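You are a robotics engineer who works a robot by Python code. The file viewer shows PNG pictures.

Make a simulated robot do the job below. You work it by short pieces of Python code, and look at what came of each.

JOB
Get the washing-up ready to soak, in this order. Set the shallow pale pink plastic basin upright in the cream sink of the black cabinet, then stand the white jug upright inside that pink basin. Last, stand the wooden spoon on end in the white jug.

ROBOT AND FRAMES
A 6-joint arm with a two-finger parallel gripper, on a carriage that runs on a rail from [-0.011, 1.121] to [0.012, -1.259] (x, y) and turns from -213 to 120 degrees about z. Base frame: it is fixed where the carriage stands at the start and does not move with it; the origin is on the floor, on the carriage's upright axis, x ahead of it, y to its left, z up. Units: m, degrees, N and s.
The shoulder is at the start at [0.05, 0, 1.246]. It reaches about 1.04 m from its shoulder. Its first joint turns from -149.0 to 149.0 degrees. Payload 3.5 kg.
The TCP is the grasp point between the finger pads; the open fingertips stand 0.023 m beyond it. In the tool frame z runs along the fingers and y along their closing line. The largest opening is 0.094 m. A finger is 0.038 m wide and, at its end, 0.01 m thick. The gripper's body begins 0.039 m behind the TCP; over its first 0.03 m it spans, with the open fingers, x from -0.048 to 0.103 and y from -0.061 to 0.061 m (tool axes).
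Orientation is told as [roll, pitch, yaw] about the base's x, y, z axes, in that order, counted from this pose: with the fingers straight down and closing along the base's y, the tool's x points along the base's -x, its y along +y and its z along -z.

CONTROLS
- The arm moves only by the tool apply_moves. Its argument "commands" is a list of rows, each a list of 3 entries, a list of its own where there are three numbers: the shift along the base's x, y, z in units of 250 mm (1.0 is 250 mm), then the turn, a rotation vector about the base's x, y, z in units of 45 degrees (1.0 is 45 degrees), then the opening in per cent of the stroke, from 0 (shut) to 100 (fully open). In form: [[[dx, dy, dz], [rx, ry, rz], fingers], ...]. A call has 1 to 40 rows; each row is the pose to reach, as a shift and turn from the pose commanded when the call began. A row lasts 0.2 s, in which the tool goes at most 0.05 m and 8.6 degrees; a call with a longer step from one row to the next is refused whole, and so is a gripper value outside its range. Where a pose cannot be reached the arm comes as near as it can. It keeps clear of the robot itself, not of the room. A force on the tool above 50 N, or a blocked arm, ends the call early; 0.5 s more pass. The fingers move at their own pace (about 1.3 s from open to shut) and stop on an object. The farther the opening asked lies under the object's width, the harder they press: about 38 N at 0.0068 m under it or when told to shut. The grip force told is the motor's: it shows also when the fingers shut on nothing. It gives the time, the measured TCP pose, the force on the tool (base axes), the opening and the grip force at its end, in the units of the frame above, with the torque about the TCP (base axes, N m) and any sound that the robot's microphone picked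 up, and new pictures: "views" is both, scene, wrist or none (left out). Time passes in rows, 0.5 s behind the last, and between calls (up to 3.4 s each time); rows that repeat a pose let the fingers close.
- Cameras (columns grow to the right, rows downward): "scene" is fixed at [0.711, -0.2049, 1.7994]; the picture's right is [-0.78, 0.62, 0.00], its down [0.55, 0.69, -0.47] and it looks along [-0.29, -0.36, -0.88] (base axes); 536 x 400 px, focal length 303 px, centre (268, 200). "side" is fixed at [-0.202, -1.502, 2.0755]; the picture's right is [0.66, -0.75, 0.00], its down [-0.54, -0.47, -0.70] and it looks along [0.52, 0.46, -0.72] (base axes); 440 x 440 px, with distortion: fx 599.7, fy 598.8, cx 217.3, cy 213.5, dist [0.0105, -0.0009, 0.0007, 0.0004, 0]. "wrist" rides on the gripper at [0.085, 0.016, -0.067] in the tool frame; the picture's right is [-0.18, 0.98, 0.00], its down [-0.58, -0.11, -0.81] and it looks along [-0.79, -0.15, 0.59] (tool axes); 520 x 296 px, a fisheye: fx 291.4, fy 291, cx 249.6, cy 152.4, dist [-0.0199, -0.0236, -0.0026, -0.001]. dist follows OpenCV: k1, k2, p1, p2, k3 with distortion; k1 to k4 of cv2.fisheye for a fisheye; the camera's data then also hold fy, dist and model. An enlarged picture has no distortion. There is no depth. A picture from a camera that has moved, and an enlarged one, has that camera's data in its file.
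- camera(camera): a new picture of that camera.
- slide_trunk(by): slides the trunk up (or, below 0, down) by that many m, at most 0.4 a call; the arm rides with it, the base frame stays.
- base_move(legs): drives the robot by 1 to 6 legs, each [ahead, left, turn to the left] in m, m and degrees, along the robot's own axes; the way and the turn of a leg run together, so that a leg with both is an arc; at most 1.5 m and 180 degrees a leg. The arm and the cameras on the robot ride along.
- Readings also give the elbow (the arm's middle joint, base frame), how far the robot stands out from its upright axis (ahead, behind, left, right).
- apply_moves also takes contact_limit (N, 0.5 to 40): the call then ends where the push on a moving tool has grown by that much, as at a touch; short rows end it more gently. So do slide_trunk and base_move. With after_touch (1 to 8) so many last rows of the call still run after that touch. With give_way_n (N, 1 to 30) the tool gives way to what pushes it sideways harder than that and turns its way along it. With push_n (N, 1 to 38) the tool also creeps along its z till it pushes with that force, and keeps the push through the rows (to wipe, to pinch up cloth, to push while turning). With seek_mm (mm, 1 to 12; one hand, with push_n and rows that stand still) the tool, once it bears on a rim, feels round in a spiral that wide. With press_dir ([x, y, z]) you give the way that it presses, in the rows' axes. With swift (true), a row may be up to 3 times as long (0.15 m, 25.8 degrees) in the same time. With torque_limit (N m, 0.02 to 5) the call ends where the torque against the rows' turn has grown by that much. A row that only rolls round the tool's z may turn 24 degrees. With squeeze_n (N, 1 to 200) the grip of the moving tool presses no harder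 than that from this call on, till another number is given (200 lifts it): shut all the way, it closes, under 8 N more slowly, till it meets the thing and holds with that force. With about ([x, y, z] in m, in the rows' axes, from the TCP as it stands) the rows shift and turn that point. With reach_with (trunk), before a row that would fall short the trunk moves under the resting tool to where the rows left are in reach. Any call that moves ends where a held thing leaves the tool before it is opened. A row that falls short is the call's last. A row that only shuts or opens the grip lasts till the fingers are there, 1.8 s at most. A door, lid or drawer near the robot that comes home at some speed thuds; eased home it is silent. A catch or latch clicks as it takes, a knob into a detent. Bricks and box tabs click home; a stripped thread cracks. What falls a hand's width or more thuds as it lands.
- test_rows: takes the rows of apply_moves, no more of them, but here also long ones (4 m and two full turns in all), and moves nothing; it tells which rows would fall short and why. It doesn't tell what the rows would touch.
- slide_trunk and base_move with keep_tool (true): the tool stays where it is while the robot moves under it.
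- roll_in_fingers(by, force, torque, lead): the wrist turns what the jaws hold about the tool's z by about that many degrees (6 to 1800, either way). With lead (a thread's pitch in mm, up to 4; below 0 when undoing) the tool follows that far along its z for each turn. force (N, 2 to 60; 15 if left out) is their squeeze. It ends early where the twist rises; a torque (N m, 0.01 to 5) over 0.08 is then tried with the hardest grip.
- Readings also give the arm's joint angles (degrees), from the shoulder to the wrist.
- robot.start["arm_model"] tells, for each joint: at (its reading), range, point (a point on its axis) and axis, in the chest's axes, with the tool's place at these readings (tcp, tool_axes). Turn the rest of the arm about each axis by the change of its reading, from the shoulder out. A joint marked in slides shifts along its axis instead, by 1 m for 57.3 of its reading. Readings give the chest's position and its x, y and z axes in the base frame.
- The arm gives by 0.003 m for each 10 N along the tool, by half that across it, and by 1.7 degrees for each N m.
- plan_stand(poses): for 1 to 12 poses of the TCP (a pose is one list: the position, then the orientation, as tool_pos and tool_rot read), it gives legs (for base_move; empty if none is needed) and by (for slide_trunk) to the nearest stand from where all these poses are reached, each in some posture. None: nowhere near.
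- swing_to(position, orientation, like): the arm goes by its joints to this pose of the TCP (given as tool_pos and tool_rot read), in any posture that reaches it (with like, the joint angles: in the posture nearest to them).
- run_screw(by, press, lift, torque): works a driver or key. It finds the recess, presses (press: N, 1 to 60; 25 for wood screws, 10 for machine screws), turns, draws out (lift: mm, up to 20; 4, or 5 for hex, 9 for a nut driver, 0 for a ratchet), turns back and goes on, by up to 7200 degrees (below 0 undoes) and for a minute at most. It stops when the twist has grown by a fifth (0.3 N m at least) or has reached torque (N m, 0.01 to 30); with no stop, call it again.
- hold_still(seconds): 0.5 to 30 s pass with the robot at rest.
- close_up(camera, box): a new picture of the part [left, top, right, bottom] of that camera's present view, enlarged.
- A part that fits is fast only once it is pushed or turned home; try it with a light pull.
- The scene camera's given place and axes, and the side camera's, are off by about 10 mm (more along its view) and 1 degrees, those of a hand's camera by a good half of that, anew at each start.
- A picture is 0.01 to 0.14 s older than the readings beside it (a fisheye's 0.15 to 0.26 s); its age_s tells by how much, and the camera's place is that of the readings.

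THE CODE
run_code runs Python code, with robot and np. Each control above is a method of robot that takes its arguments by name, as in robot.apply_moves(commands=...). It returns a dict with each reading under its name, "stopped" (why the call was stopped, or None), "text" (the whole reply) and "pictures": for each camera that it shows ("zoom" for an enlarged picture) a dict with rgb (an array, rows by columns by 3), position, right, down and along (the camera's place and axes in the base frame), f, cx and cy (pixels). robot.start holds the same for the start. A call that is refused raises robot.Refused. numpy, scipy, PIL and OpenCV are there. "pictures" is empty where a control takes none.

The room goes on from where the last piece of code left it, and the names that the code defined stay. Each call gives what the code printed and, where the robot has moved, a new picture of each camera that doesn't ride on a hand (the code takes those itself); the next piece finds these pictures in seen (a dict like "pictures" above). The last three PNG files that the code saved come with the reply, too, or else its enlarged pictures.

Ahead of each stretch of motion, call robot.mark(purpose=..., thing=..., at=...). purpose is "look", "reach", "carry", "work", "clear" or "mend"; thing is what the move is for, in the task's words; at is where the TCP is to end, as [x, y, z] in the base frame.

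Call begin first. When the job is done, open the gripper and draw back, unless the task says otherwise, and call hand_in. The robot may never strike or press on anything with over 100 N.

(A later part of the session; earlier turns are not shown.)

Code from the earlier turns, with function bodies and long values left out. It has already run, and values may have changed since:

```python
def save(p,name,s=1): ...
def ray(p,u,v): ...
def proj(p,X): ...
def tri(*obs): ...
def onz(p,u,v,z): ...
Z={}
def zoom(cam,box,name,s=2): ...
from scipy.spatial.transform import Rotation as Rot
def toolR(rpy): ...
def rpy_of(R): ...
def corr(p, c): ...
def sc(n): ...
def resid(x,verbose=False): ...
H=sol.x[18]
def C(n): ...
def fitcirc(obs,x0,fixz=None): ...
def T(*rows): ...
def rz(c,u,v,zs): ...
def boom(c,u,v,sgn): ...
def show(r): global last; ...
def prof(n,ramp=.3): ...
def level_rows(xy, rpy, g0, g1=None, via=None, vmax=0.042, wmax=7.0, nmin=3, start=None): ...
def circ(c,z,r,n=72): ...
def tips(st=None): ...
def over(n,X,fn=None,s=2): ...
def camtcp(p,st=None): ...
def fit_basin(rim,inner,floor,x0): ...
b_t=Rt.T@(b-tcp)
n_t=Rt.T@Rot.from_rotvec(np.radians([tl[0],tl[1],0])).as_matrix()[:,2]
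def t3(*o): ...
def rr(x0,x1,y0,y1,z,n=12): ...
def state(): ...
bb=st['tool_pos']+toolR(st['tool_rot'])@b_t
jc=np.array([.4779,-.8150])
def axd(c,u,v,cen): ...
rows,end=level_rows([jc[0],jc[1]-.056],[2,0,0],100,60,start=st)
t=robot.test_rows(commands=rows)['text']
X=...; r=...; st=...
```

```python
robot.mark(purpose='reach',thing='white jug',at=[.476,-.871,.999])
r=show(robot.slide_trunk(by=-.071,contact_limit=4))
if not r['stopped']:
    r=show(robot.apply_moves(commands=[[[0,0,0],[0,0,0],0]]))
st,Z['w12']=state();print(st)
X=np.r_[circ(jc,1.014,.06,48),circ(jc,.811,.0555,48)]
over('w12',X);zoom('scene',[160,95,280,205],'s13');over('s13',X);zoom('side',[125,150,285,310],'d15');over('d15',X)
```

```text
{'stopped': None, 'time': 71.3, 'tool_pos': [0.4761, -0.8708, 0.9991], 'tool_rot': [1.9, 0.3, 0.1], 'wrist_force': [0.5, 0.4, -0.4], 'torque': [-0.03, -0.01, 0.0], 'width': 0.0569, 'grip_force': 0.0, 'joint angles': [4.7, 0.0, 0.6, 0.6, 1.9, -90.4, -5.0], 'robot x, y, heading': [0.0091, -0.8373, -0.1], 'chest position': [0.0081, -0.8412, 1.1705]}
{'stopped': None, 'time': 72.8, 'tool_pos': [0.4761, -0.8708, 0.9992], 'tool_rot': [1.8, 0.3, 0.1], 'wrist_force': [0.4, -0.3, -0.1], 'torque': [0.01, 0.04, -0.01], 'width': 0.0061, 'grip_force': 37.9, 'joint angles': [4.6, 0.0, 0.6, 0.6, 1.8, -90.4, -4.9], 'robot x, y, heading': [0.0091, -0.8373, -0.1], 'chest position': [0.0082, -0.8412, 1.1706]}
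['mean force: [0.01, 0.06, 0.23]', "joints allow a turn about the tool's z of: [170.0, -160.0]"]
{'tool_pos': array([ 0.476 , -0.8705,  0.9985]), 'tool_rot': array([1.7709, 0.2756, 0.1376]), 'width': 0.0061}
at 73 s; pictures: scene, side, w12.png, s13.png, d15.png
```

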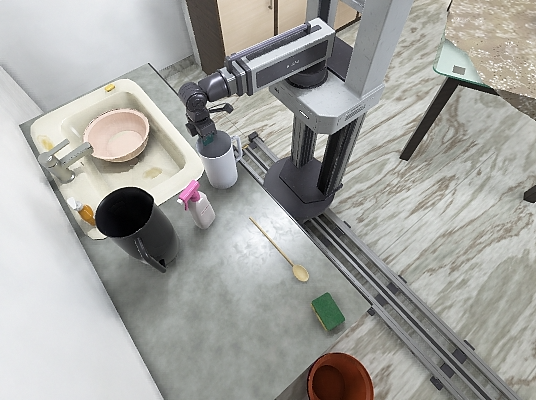

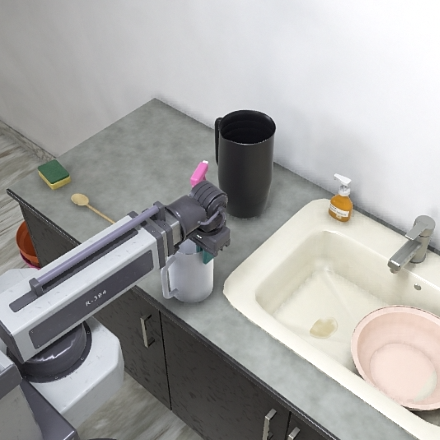

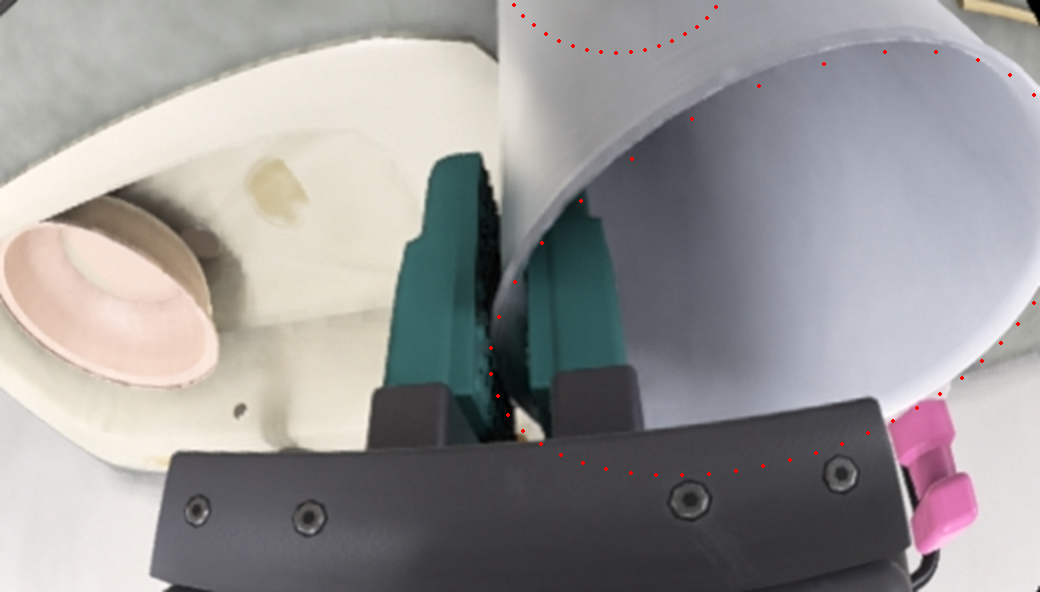

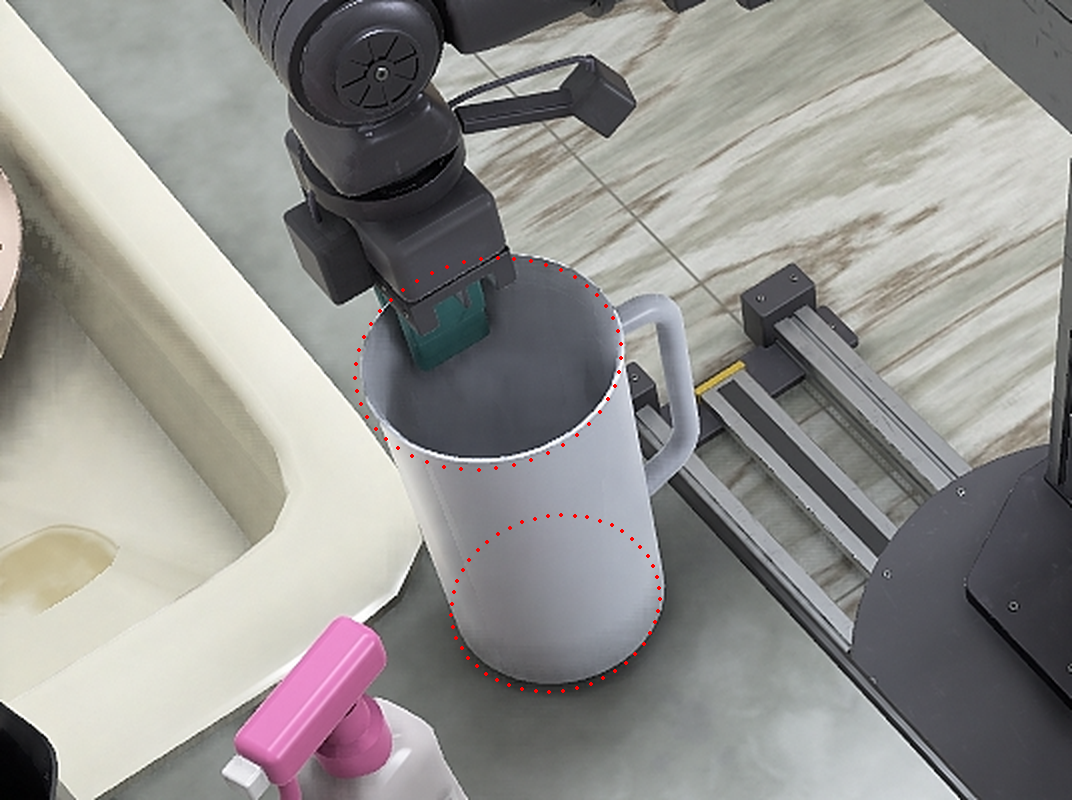

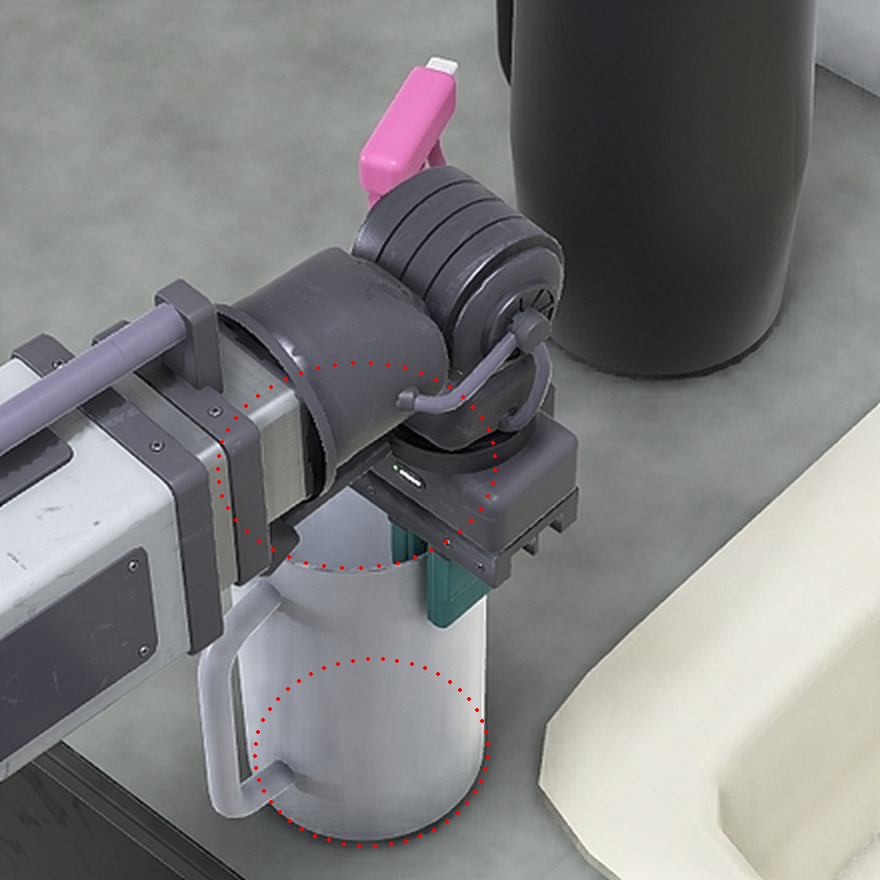

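```python
j_off=np.array([.4760,-.8155,.809])-st['tool_pos']
robot.mark(purpose='carry',thing='white jug',at=[.708,-1.39,.875])
r=show(robot.slide_trunk(by=.055,contact_limit=15))
st,Z['w12']=state();print(st)
if not r['stopped'] and r['width']>.003:
    rows,end=level_rows([.708,-1.390],None,0,start=st,vmax=.04)
    t=robot.test_rows(commands=rows)['text'];print(len(rows),end,t)
    if t.startswith('every'):
        r=show(robot.apply_moves(commands=rows))
st,Z['w12']=state();print(st)
jb=st['tool_pos']+j_off;print(jb)
X=np.r_[circ(jb,jb[2]+.205,.06,48),circ(jb,jb[2]+.002,.0555,48),circ(jb,.685,.0555,24)]
over('w12',X);zoom('scene',[15,30,215,190],'s13');over('s13',X);zoom('side',[260,200,440,420],'d15');over('d15',X)
```

```text
{'stopped': None, 'time': 76.8, 'tool_pos': [0.4751, -0.871, 1.0547], 'tool_rot': [1.8, 0.2, 0.1], 'wrist_force': [1.0, 0.0, -0.6], 'torque': [-0.07, 0.01, 0.01], 'width': 0.0061, 'grip_force': 37.3, 'joint angles': [4.6, 0.0, 0.6, 0.6, 1.8, -90.4, -4.9], 'robot x, y, heading': [0.0091, -0.8373, -0.1], 'chest position': [0.0082, -0.8414, 1.2258]}
{'tool_pos': array([ 0.4769, -0.8706,  1.0541]), 'tool_rot': array([ 1.7097,  0.195 , -0.0056]), 'width': 0.0061}
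21 [ 0.708  -1.39    1.0541] every row is in reach
{'stopped': None, 'time': 81.7, 'tool_pos': [0.7065, -1.3897, 1.0543], 'tool_rot': [1.8, 0.2, 0.1], 'wrist_force': [-0.2, -0.1, -1.0], 'torque': [-0.1, -0.03, -0.03], 'width': 0.006, 'grip_force': 37.8, 'joint angles': [40.2, 0.0, 13.0, 13.0, 1.2, -91.3, -40.5], 'robot x, y, heading': [0.0091, -0.8373, -0.1], 'chest position': [0.0082, -0.8415, 1.2257]}
["joints allow a turn about the tool's z of: [210.0, -130.0]"]
{'tool_pos': array([ 0.7072, -1.3908,  1.0548]), 'tool_rot': array([1.727 , 0.1827, 0.0297]), 'width': 0.006}
[ 0.7072 -1.3358  0.8652]
at 82 s; pictures: scene, side, w12.png, s13.png, d15.png
```

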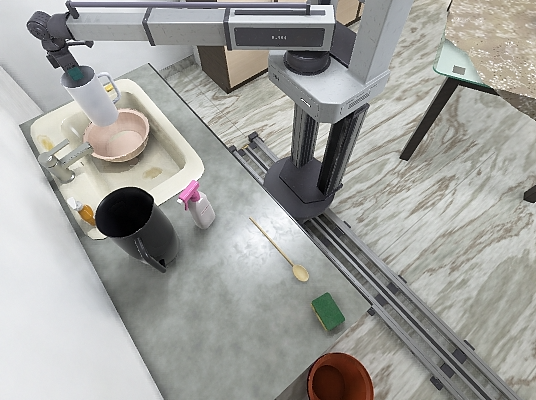

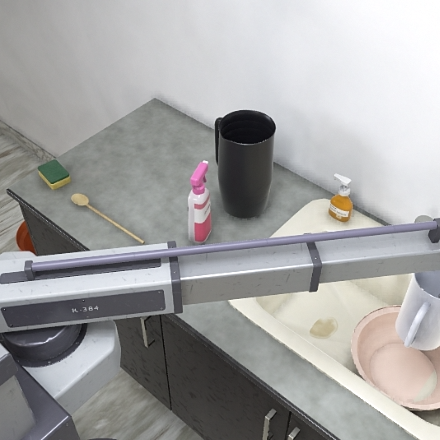

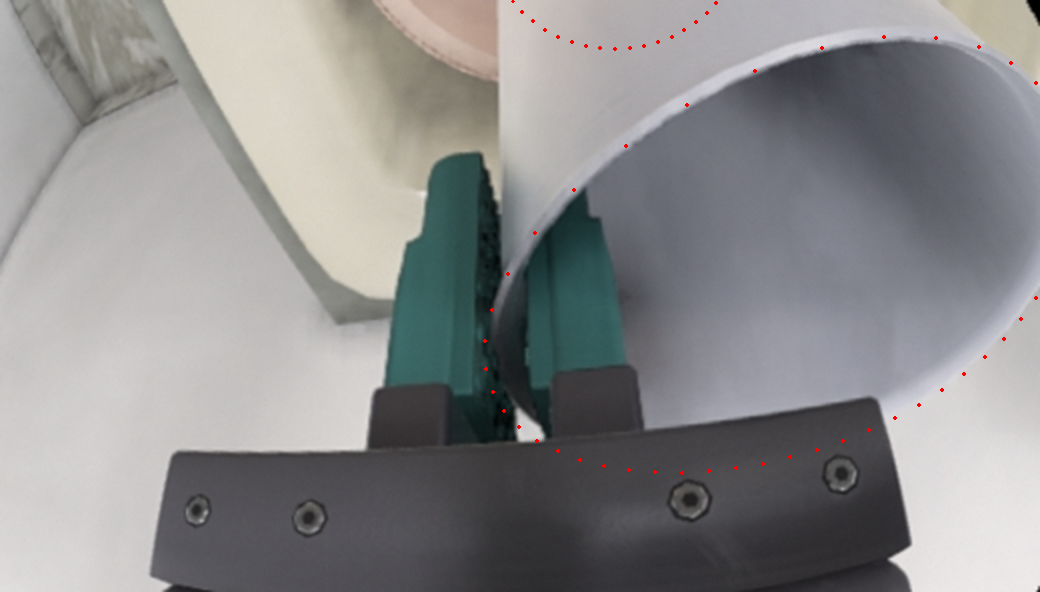

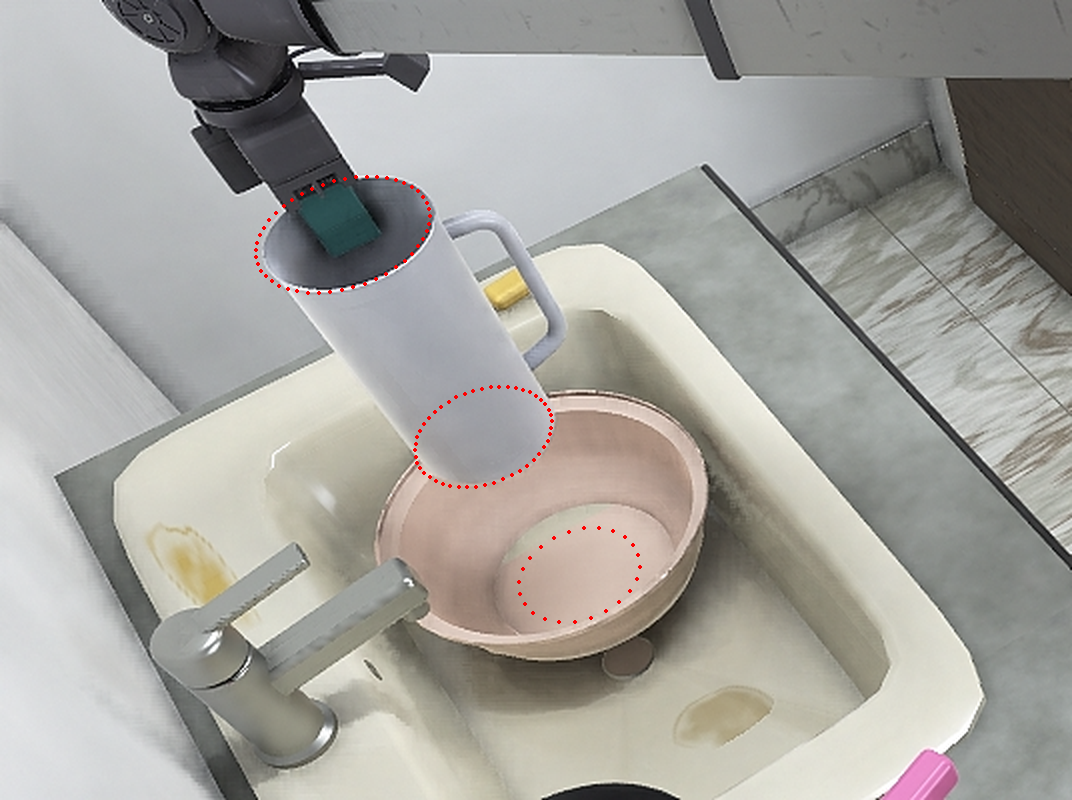

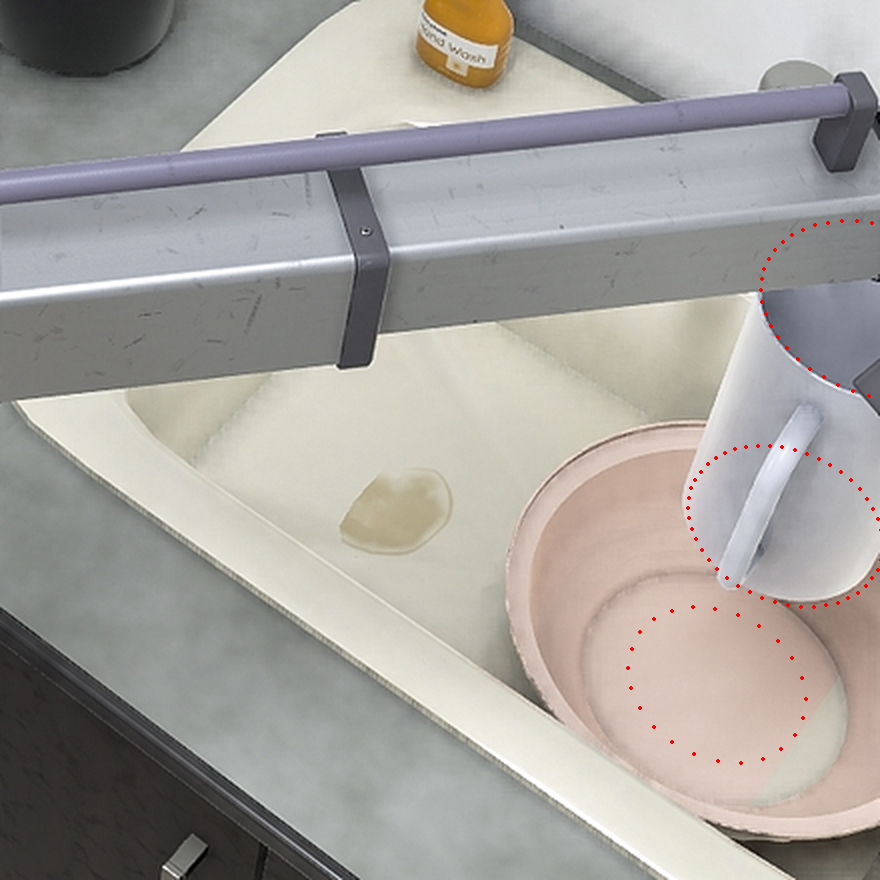

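```python
robot.mark(purpose='carry',thing='white jug',at=[.707,-1.391,.875])
r=show(robot.slide_trunk(by=-.186,contact_limit=4))
st,Z['w12']=state();print(st)
jb=st['tool_pos']+j_off;print(jb)
X=np.r_[circ(jb,jb[2]+.205,.06,48),circ(jb,jb[2]+.002,.0555,24)]
over('w12',X);zoom('scene',[15,30,215,190],'s13');over('s13',X);zoom('side',[290,260,440,420],'d15');over('d15',X)
```

```text
{'stopped': 'the force on the tool changed by as much as was asked; the commanded pose is now the measured one', 'time': 92.7, 'tool_pos': [0.707, -1.3901, 0.8768], 'tool_rot': [1.8, 0.2, 0.1], 'wrist_force': [0.1, 0.2, 0.9], 'torque': [-0.06, -0.03, 0.01], 'width': 0.0061, 'grip_force': 38.5, 'joint angles': [40.2, 0.0, 13.0, 13.0, 1.2, -91.3, -40.5], 'robot x, y, heading': [0.0091, -0.8373, -0.1], 'chest position': [0.0088, -0.8413, 1.0478]}
{'tool_pos': array([ 0.7066, -1.3895,  0.8767]), 'tool_rot': array([1.7066, 0.2195, 0.026 ]), 'width': 0.0061}
[ 0.7065 -1.3345  0.6872]
at 93 s; pictures: scene, side, w12.png, s13.png, d15.png
```

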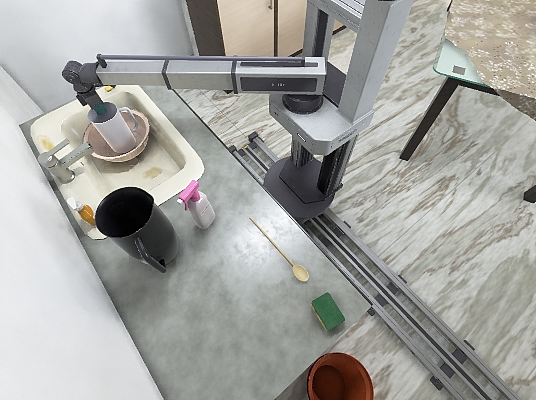

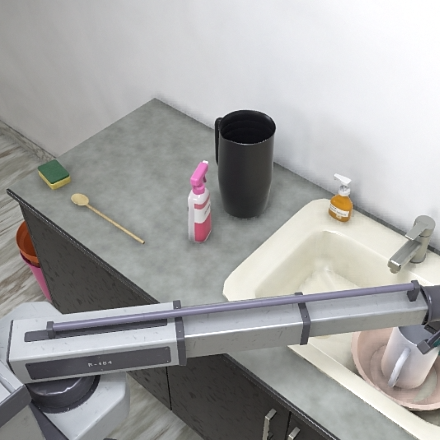

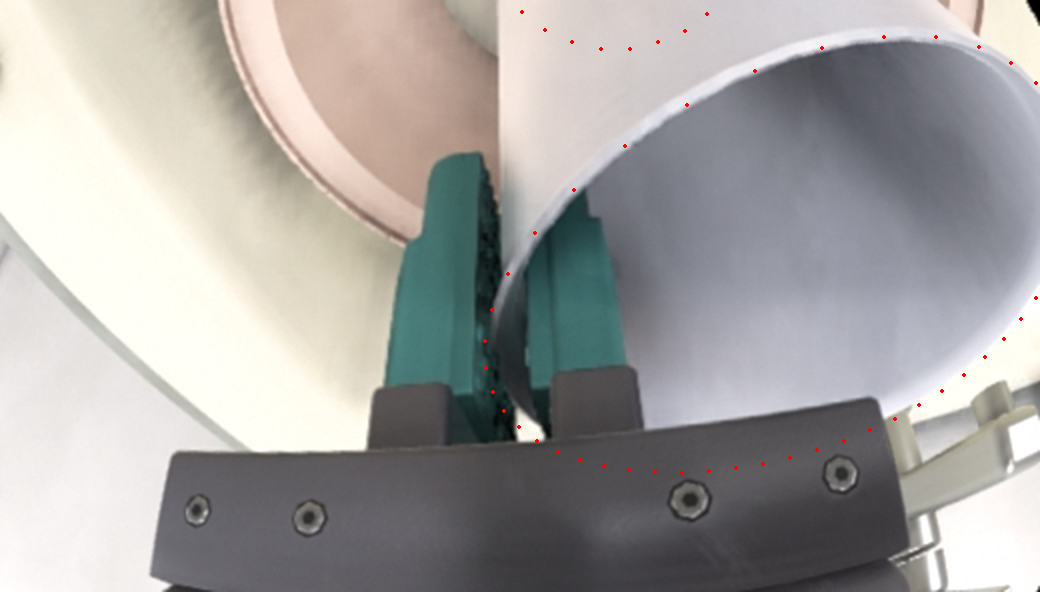

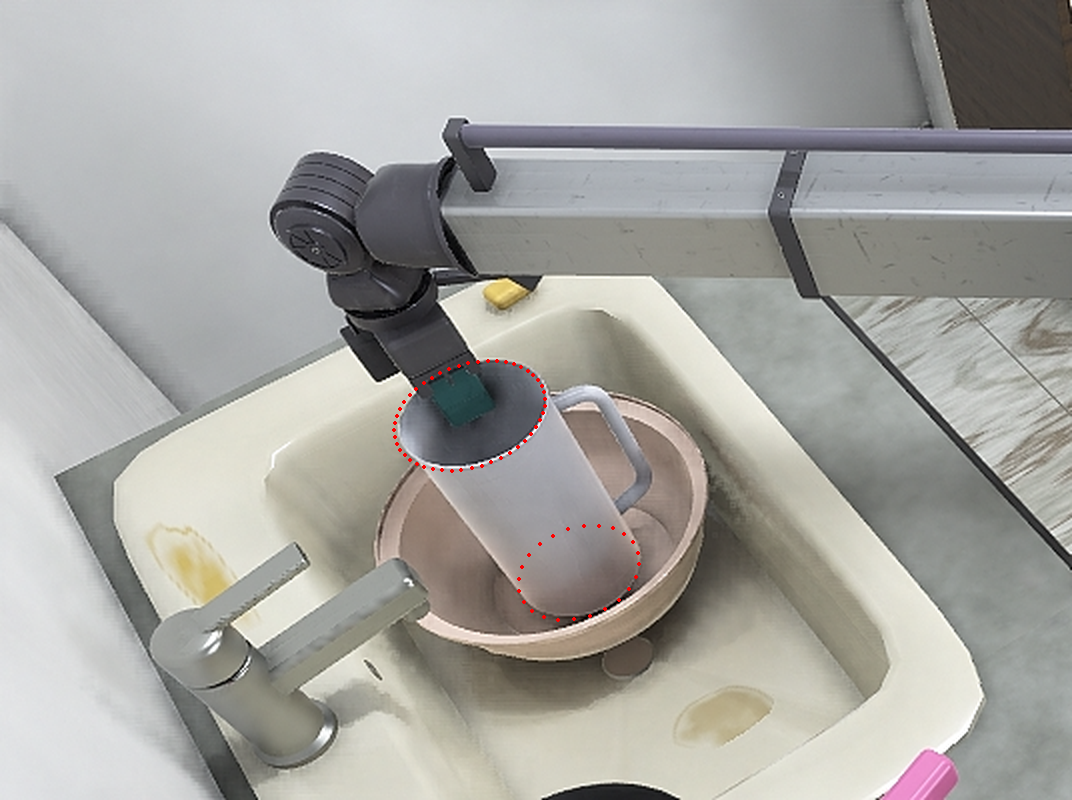

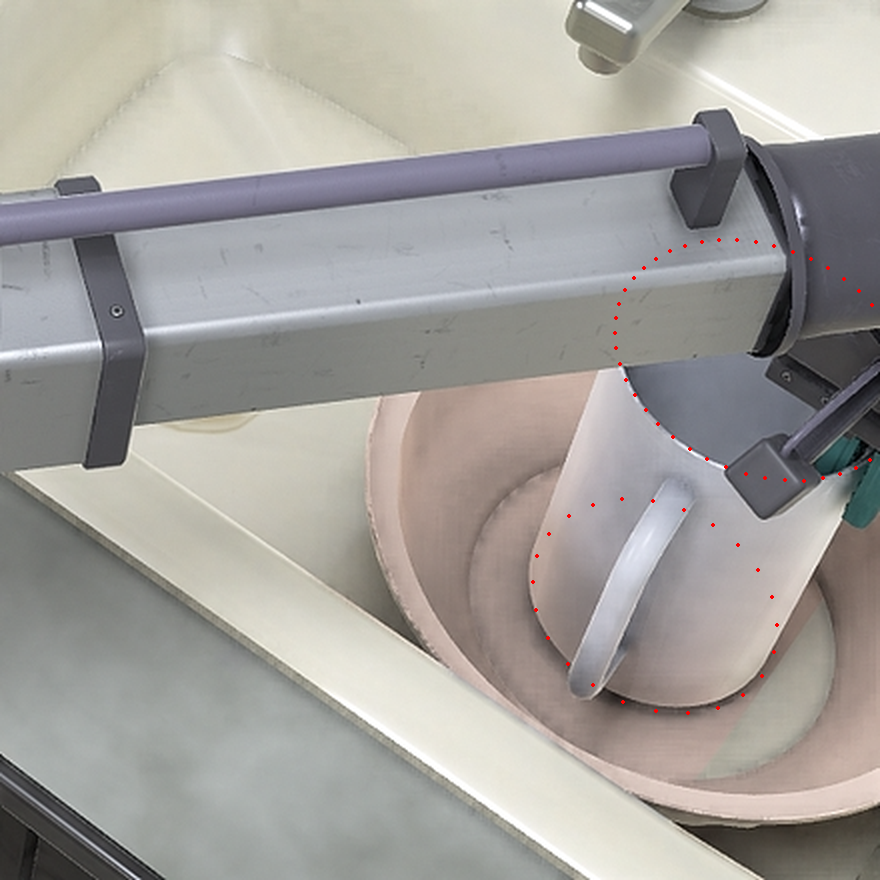

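```python
robot.mark(purpose='clear',thing='white jug',at=[.707,-1.39,.945])
r=show(robot.apply_moves(commands=[[[0,0,0],[0,0,0],48]]))
if not r['stopped'] and r['width']>.04:
    r=show(robot.slide_trunk(by=.068,contact_limit=4))
st,Z['w12']=state();print(st)
X=np.r_[circ(jb,jb[2]+.205,.06,48),circ(jb,jb[2]+.002,.0555,24)]
over('w12',X);zoom('scene',[175,170,325,290],'s14');zoom('side',[60,145,225,265],'d16');
```

```text
{'stopped': None, 'time': 94.1, 'tool_pos': [0.7069, -1.3901, 0.8767], 'tool_rot': [1.8, 0.2, 0.1], 'wrist_force': [0.0, -1.2, -0.3], 'torque': [0.0, -0.01, 0.0], 'width': 0.0454, 'grip_force': 0.0, 'joint angles': [40.2, 0.0, 13.0, 13.0, 1.2, -91.3, -40.5], 'robot x, y, heading': [0.0091, -0.8373, -0.1], 'chest position': [0.0089, -0.8413, 1.0479]}
['mean force: [0.35, -0.05, 0.45]', "joints allow a turn about the tool's z of: [210.0, -130.0]"]
{'stopped': None, 'time': 98.8, 'tool_pos': [0.7069, -1.3893, 0.9443], 'tool_rot': [1.8, 0.2, 0.1], 'wrist_force': [0.3, 0.3, 0.5], 'torque': [0.02, -0.01, 0.01], 'width': 0.0454, 'grip_force': 0.0, 'joint angles': [40.2, 0.0, 13.0, 13.0, 1.2, -91.3, -40.5], 'robot x, y, heading': [0.0091, -0.8373, -0.1], 'chest position': [0.0075, -0.8412, 1.1159]}
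{'tool_pos': array([ 0.7067, -1.3897,  0.9443]), 'tool_rot': array([1.8607, 0.1414, 0.0006]), 'width': 0.0454}
at 99 s; pictures: scene, side, w12.png, s14.png, d16.png
```

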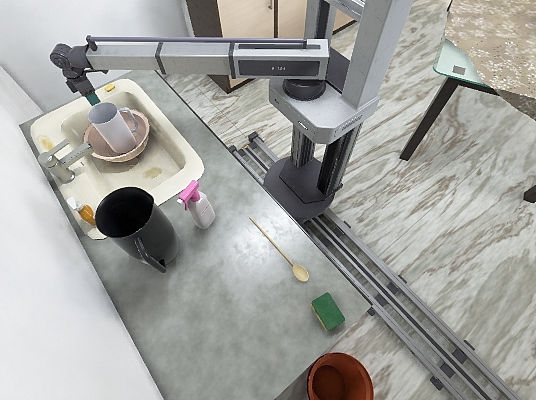

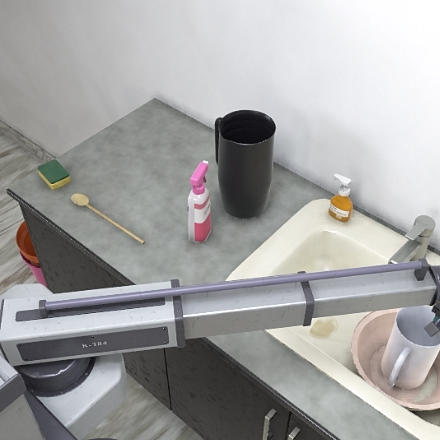

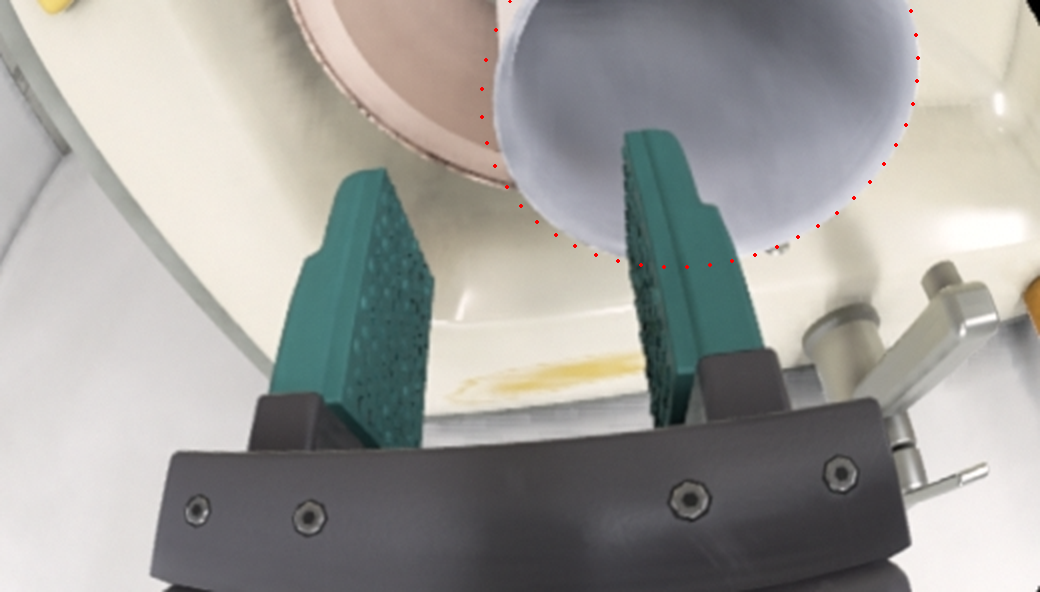

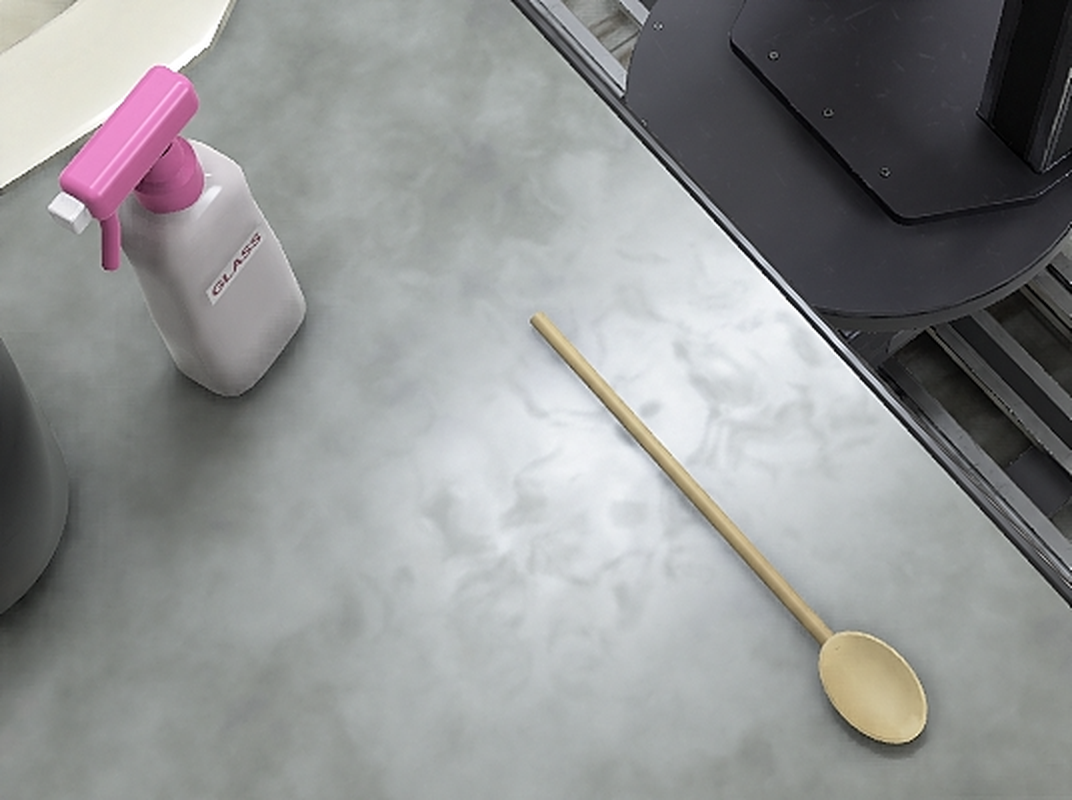

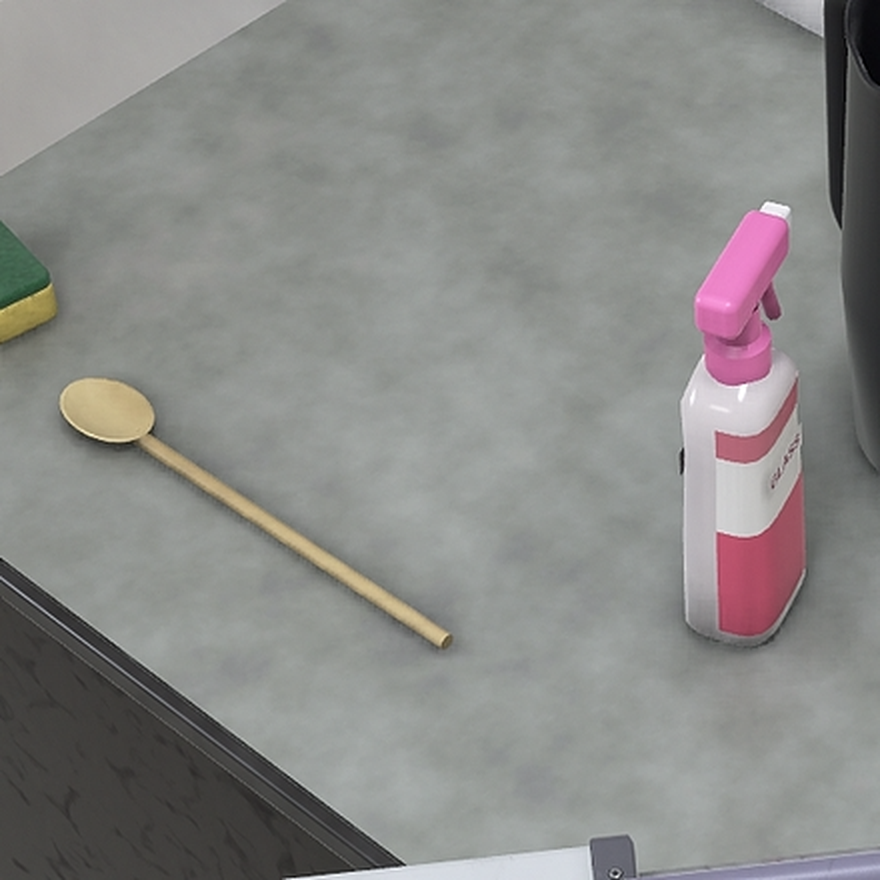

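```python
e0,_=t3(('s14',537,317),('d16',446,641));e1,_=t3(('s14',827,640),('d16',143,438));e2,_=t3(('s14',913,737),('d16',63,389))
print(e0,e1,e2,np.linalg.norm(e2-e0))
print('handle width',np.linalg.norm(onz(C('s14'),694/2,506/2,.814)-onz(C('s14'),707/2,494/2,.814)))
print('spray base',[onz(C('d16'),u/2,v/2,H) for u,v in [(686,622),(718,640),(765,646),(807,580)]],[onz(C('s14'),u/2,v/2,H) for u,v in [(306,312),(238,396)]])
dv=(e1-e0)/np.linalg.norm(e1-e0);yaw=np.degrees(np.arctan2(dv[1],dv[0]));gS=e0+dv*.03;print(yaw,gS)
def handpts():
    g=[]
    for x in (-.03,0,.03):
        for y in (-.064,0,.064):
            for z in (-.025,-.06,-.1): g.append((x,y,z))
    g+=[(-.052,y,z) for y in (-.025,.025) for z in (-.039,-.09)]+[(.105,y,z) for y in (-.005,.035) for z in (-.045,-.09)]+[(x,y,.023) for x in (-.019,.019) for y in (-.035,.035)]
    return np.array(g)
def poses(rows,st):
    p0=np.array(st['tool_pos']);Ra=toolR(st['tool_rot'])
    return [(p0+np.array(a)*.25,Rot.from_rotvec(np.radians(np.array(b)*45)).as_matrix()@Ra) for a,b,_ in rows]
for via in ([.43,-.95],[.42,-.92],[.45,-.95]):
    rows,end=level_rows(gS[:2],[0,0,yaw],48,48,via=via,start=st)
    PP=poses(rows,st);A=np.concatenate([p+handpts()@R.T for p,R in PP])
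    print(via,len(rows),'min radius',min(np.linalg.norm(p[:2]-[.058,-.841]) for p,R in PP),'spray',np.linalg.norm(A[:,:2]-[.607,-.712],axis=1).min()-.025,'tap',np.linalg.norm(A[:,:2]-[.81,-1.2],axis=1).min(),robot.test_rows(commands=rows)['text'])
```

```text
[ 0.497  -0.6105  0.8144] [ 0.4893 -0.3776  0.8166] [ 0.4862 -0.3145  0.8163] 0.29624866175204967
handle width 0.009331075769346567
spray base [array([ 0.5931, -0.6917,  0.8088]), array([ 0.5951, -0.713 ,  0.8088]), array([ 0.6083, -0.7343,  0.8088]), array([ 0.6578, -0.7194,  0.8088])] [array([ 0.5922, -0.694 ,  0.8088]), array([ 0.6479, -0.6756,  0.8088])]
91.88460988079952 [ 0.496  -0.5805  0.8147]
[0.43, -0.95] 33 min radius 0.429560319638966 spray 0.031045324672799482 tap 0.12902537956888102 every row is in reach
[0.42, -0.92] 34 min radius 0.4267548395554795 spray 0.03240454459454625 tap 0.12822913405319195 every row is in reach
[0.45, -0.95] 32 min radius 0.4377450924350767 spray 0.023337211082489803 tap 0.12540719227524566 every row is in reach
at 99 s; pictures: scene, side
```

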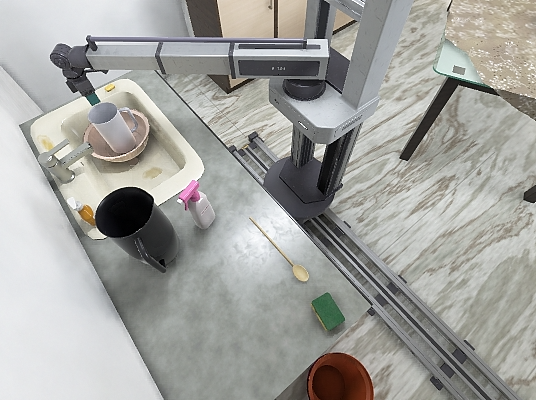

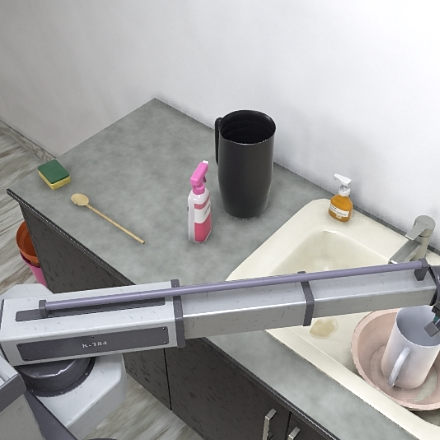

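```python
rows,end=level_rows(gS[:2],[0,0,yaw],48,42,via=[.39,-.94],start=st,vmax=.045)
PP=poses(rows,st);A=np.concatenate([p+handpts()@R.T for p,R in PP])
t=robot.test_rows(commands=rows)['text']
mr=min(np.linalg.norm(p[:2]-[.058,-.841]) for p,R in PP)
print(len(rows),mr,np.linalg.norm(A[:,:2]-[.607,-.712],axis=1).min()-.025,t)
if t.startswith('every') and mr>.408:
    robot.mark(purpose='reach',thing='wooden spoon',at=[.496,-.5805,.833])
    r=show(robot.apply_moves(commands=rows))
    st,Z['w12']=state();print(st)
    X=np.r_[[e0,e1,e2,gS],tips(st)]
    over('w12',X);zoom('scene',[175,150,325,290],'s13');over('s13',X);zoom('scene',[70,85,165,170],'s15');zoom('side',[340,290,440,410],'d17')
    over('s13',X,'s13');over('w12',X)
```

```text
32 0.412954000521222 0.04179246105665534 every row is in reach
{'stopped': None, 'time': 103.7, 'tool_pos': [0.4679, -0.7625, 0.9443], 'tool_rot': [0.2, -0.1, 69.4], 'wrist_force': [-0.3, 0.1, -0.3], 'torque': [-0.02, -0.01, 0.0], 'width': 0.0422, 'grip_force': 0.1, 'joint angles': [-11.0, 0.0, 0.5, 0.5, 0.2, -90.2, -58.5], 'robot x, y, heading': [0.0091, -0.8374, -0.1], 'chest position': [0.0075, -0.8413, 1.1163]}
['out of reach, approached as far as the arm can: row 22 (row 22: joint 2, 3 at its end (1 is at the shoulder); short by 0.011 m and 1.0 degrees)', "joints allow a turn about the tool's z of: [230.0, -110.0]"]
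{'tool_pos': array([ 0.4686, -0.7622,  0.9446]), 'tool_rot': array([ 0.2569, -0.0209, 69.2929]), 'width': 0.0422}
at 104 s; pictures: scene, side, d17.png, s13.png, w12.png
```

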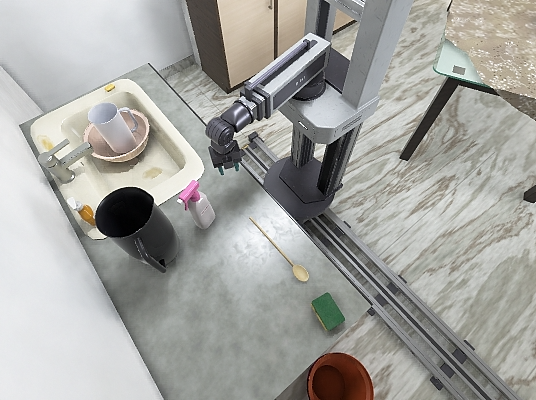

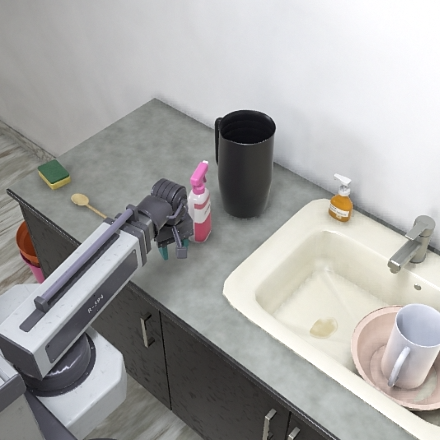

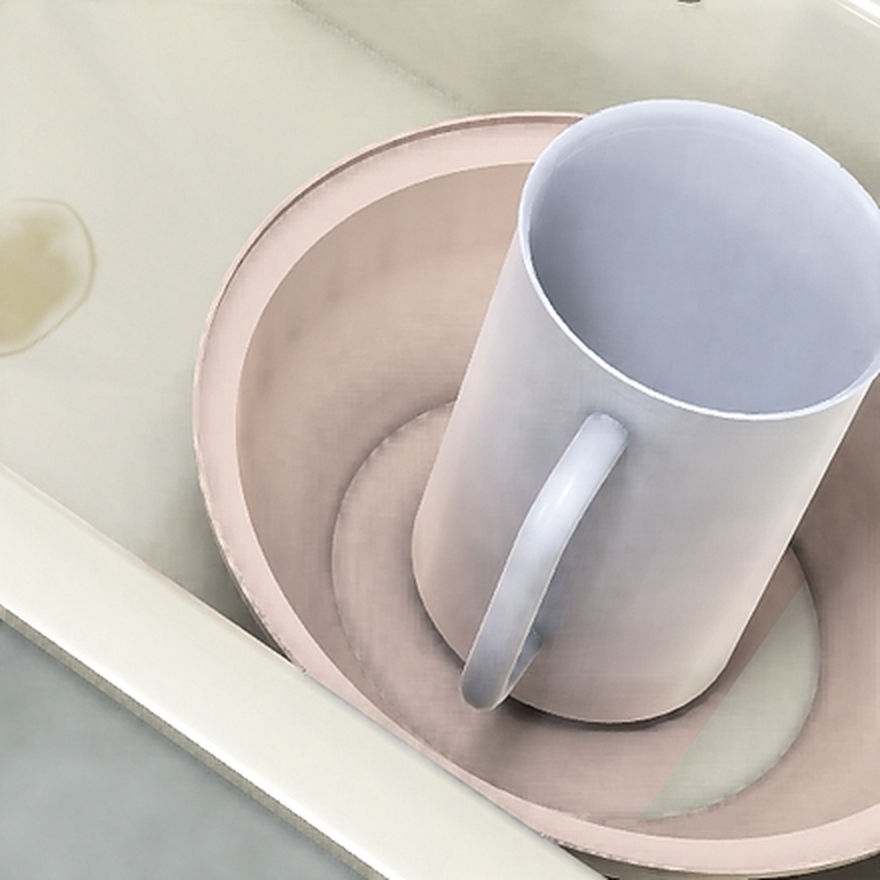

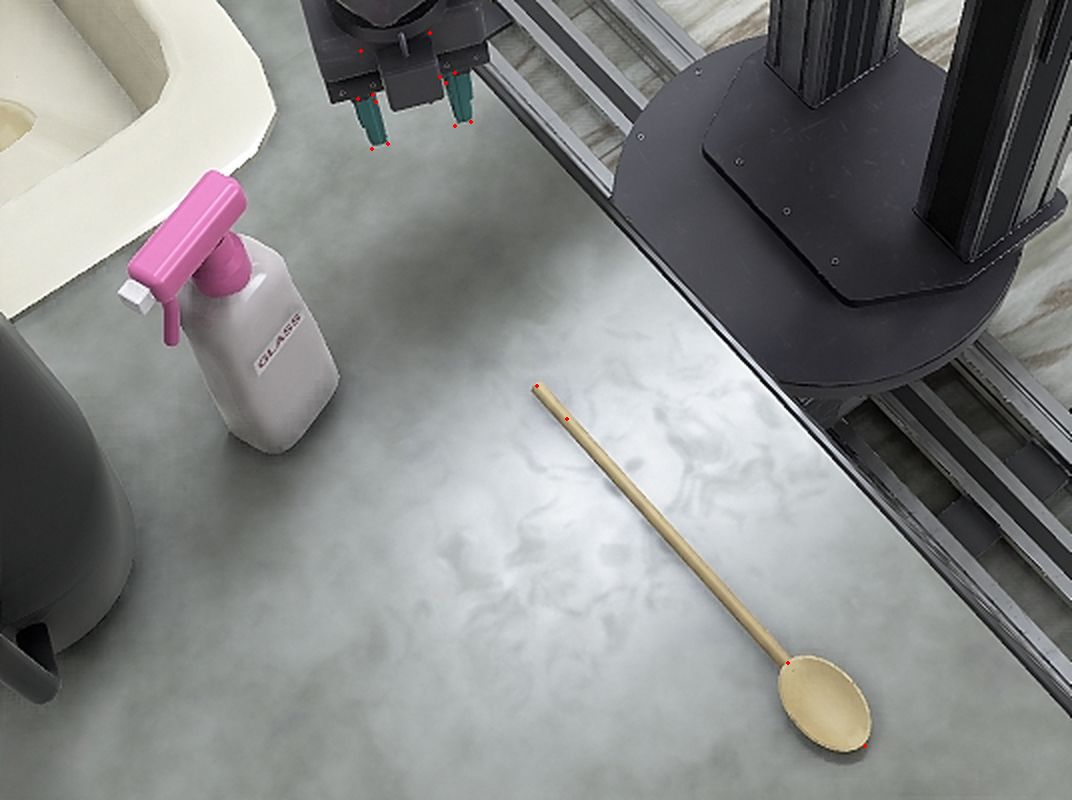

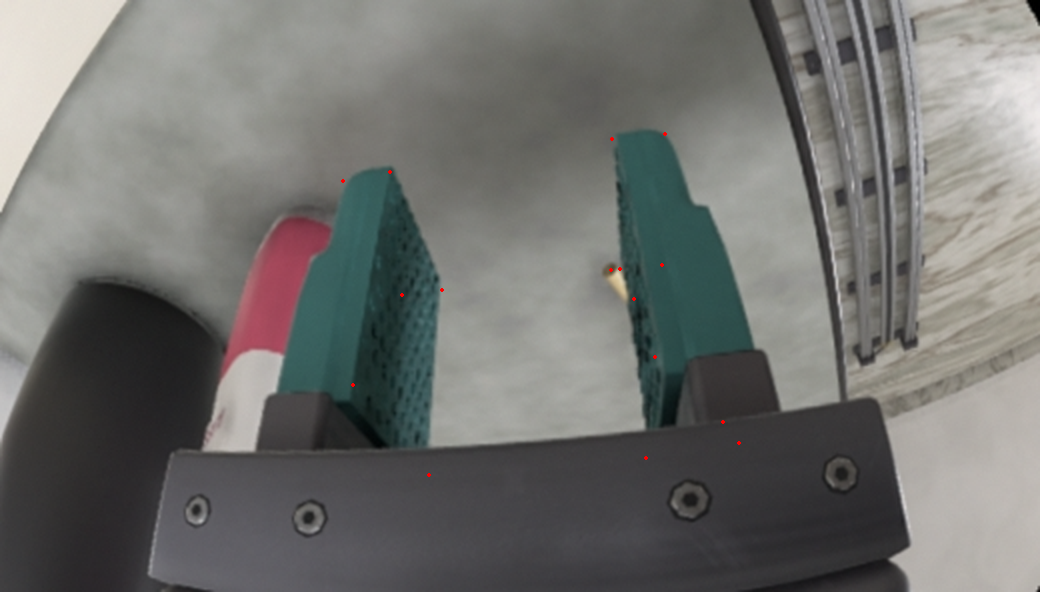

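```python
print(PP[21][0],rpy_of(PP[21][1]))
rows,end=level_rows(gS[:2],[0,0,yaw],44,42,via=[.472,-.66],start=st,vmax=.04)
t=robot.test_rows(commands=rows)['text'];print(len(rows),t)
if t.startswith('every'):
    robot.mark(purpose='reach',thing='wooden spoon',at=[.496,-.5805,.833])
    r=show(robot.apply_moves(commands=rows))
    st,Z['w12']=state();print(st)
    X=np.r_[[e0,e1,e2,gS],tips(st)]
    zoom('scene',[70,85,165,170],'s15');zoom('side',[60,130,225,265],'d18')
    over('d18',X);over('w12',X)
```

```text
[ 0.4687 -0.7515  0.9442] [ 0.4122 -0.247  70.5549]
7 every row is in reach
{'stopped': None, 'time': 105.8, 'tool_pos': [0.4971, -0.5805, 0.9447], 'tool_rot': [-0.1, -0.2, 91.7], 'wrist_force': [-0.8, 0.0, 0.3], 'torque': [-0.01, -0.01, -0.05], 'width': 0.0394, 'grip_force': 0.1, 'joint angles': [-30.8, 0.0, 3.1, 3.1, 0.0, -89.8, -61.2], 'robot x, y, heading': [0.0091, -0.8373, -0.1], 'chest position': [0.0075, -0.8412, 1.1163]}
["joints allow a turn about the tool's z of: [0.0, 0.0]"]
{'tool_pos': array([ 0.4965, -0.5822,  0.9451]), 'tool_rot': array([-0.1121, -0.1609, 91.6847]), 'width': 0.0394}
at 106 s; pictures: scene, side, s15.png, d18.png, w12.png
```

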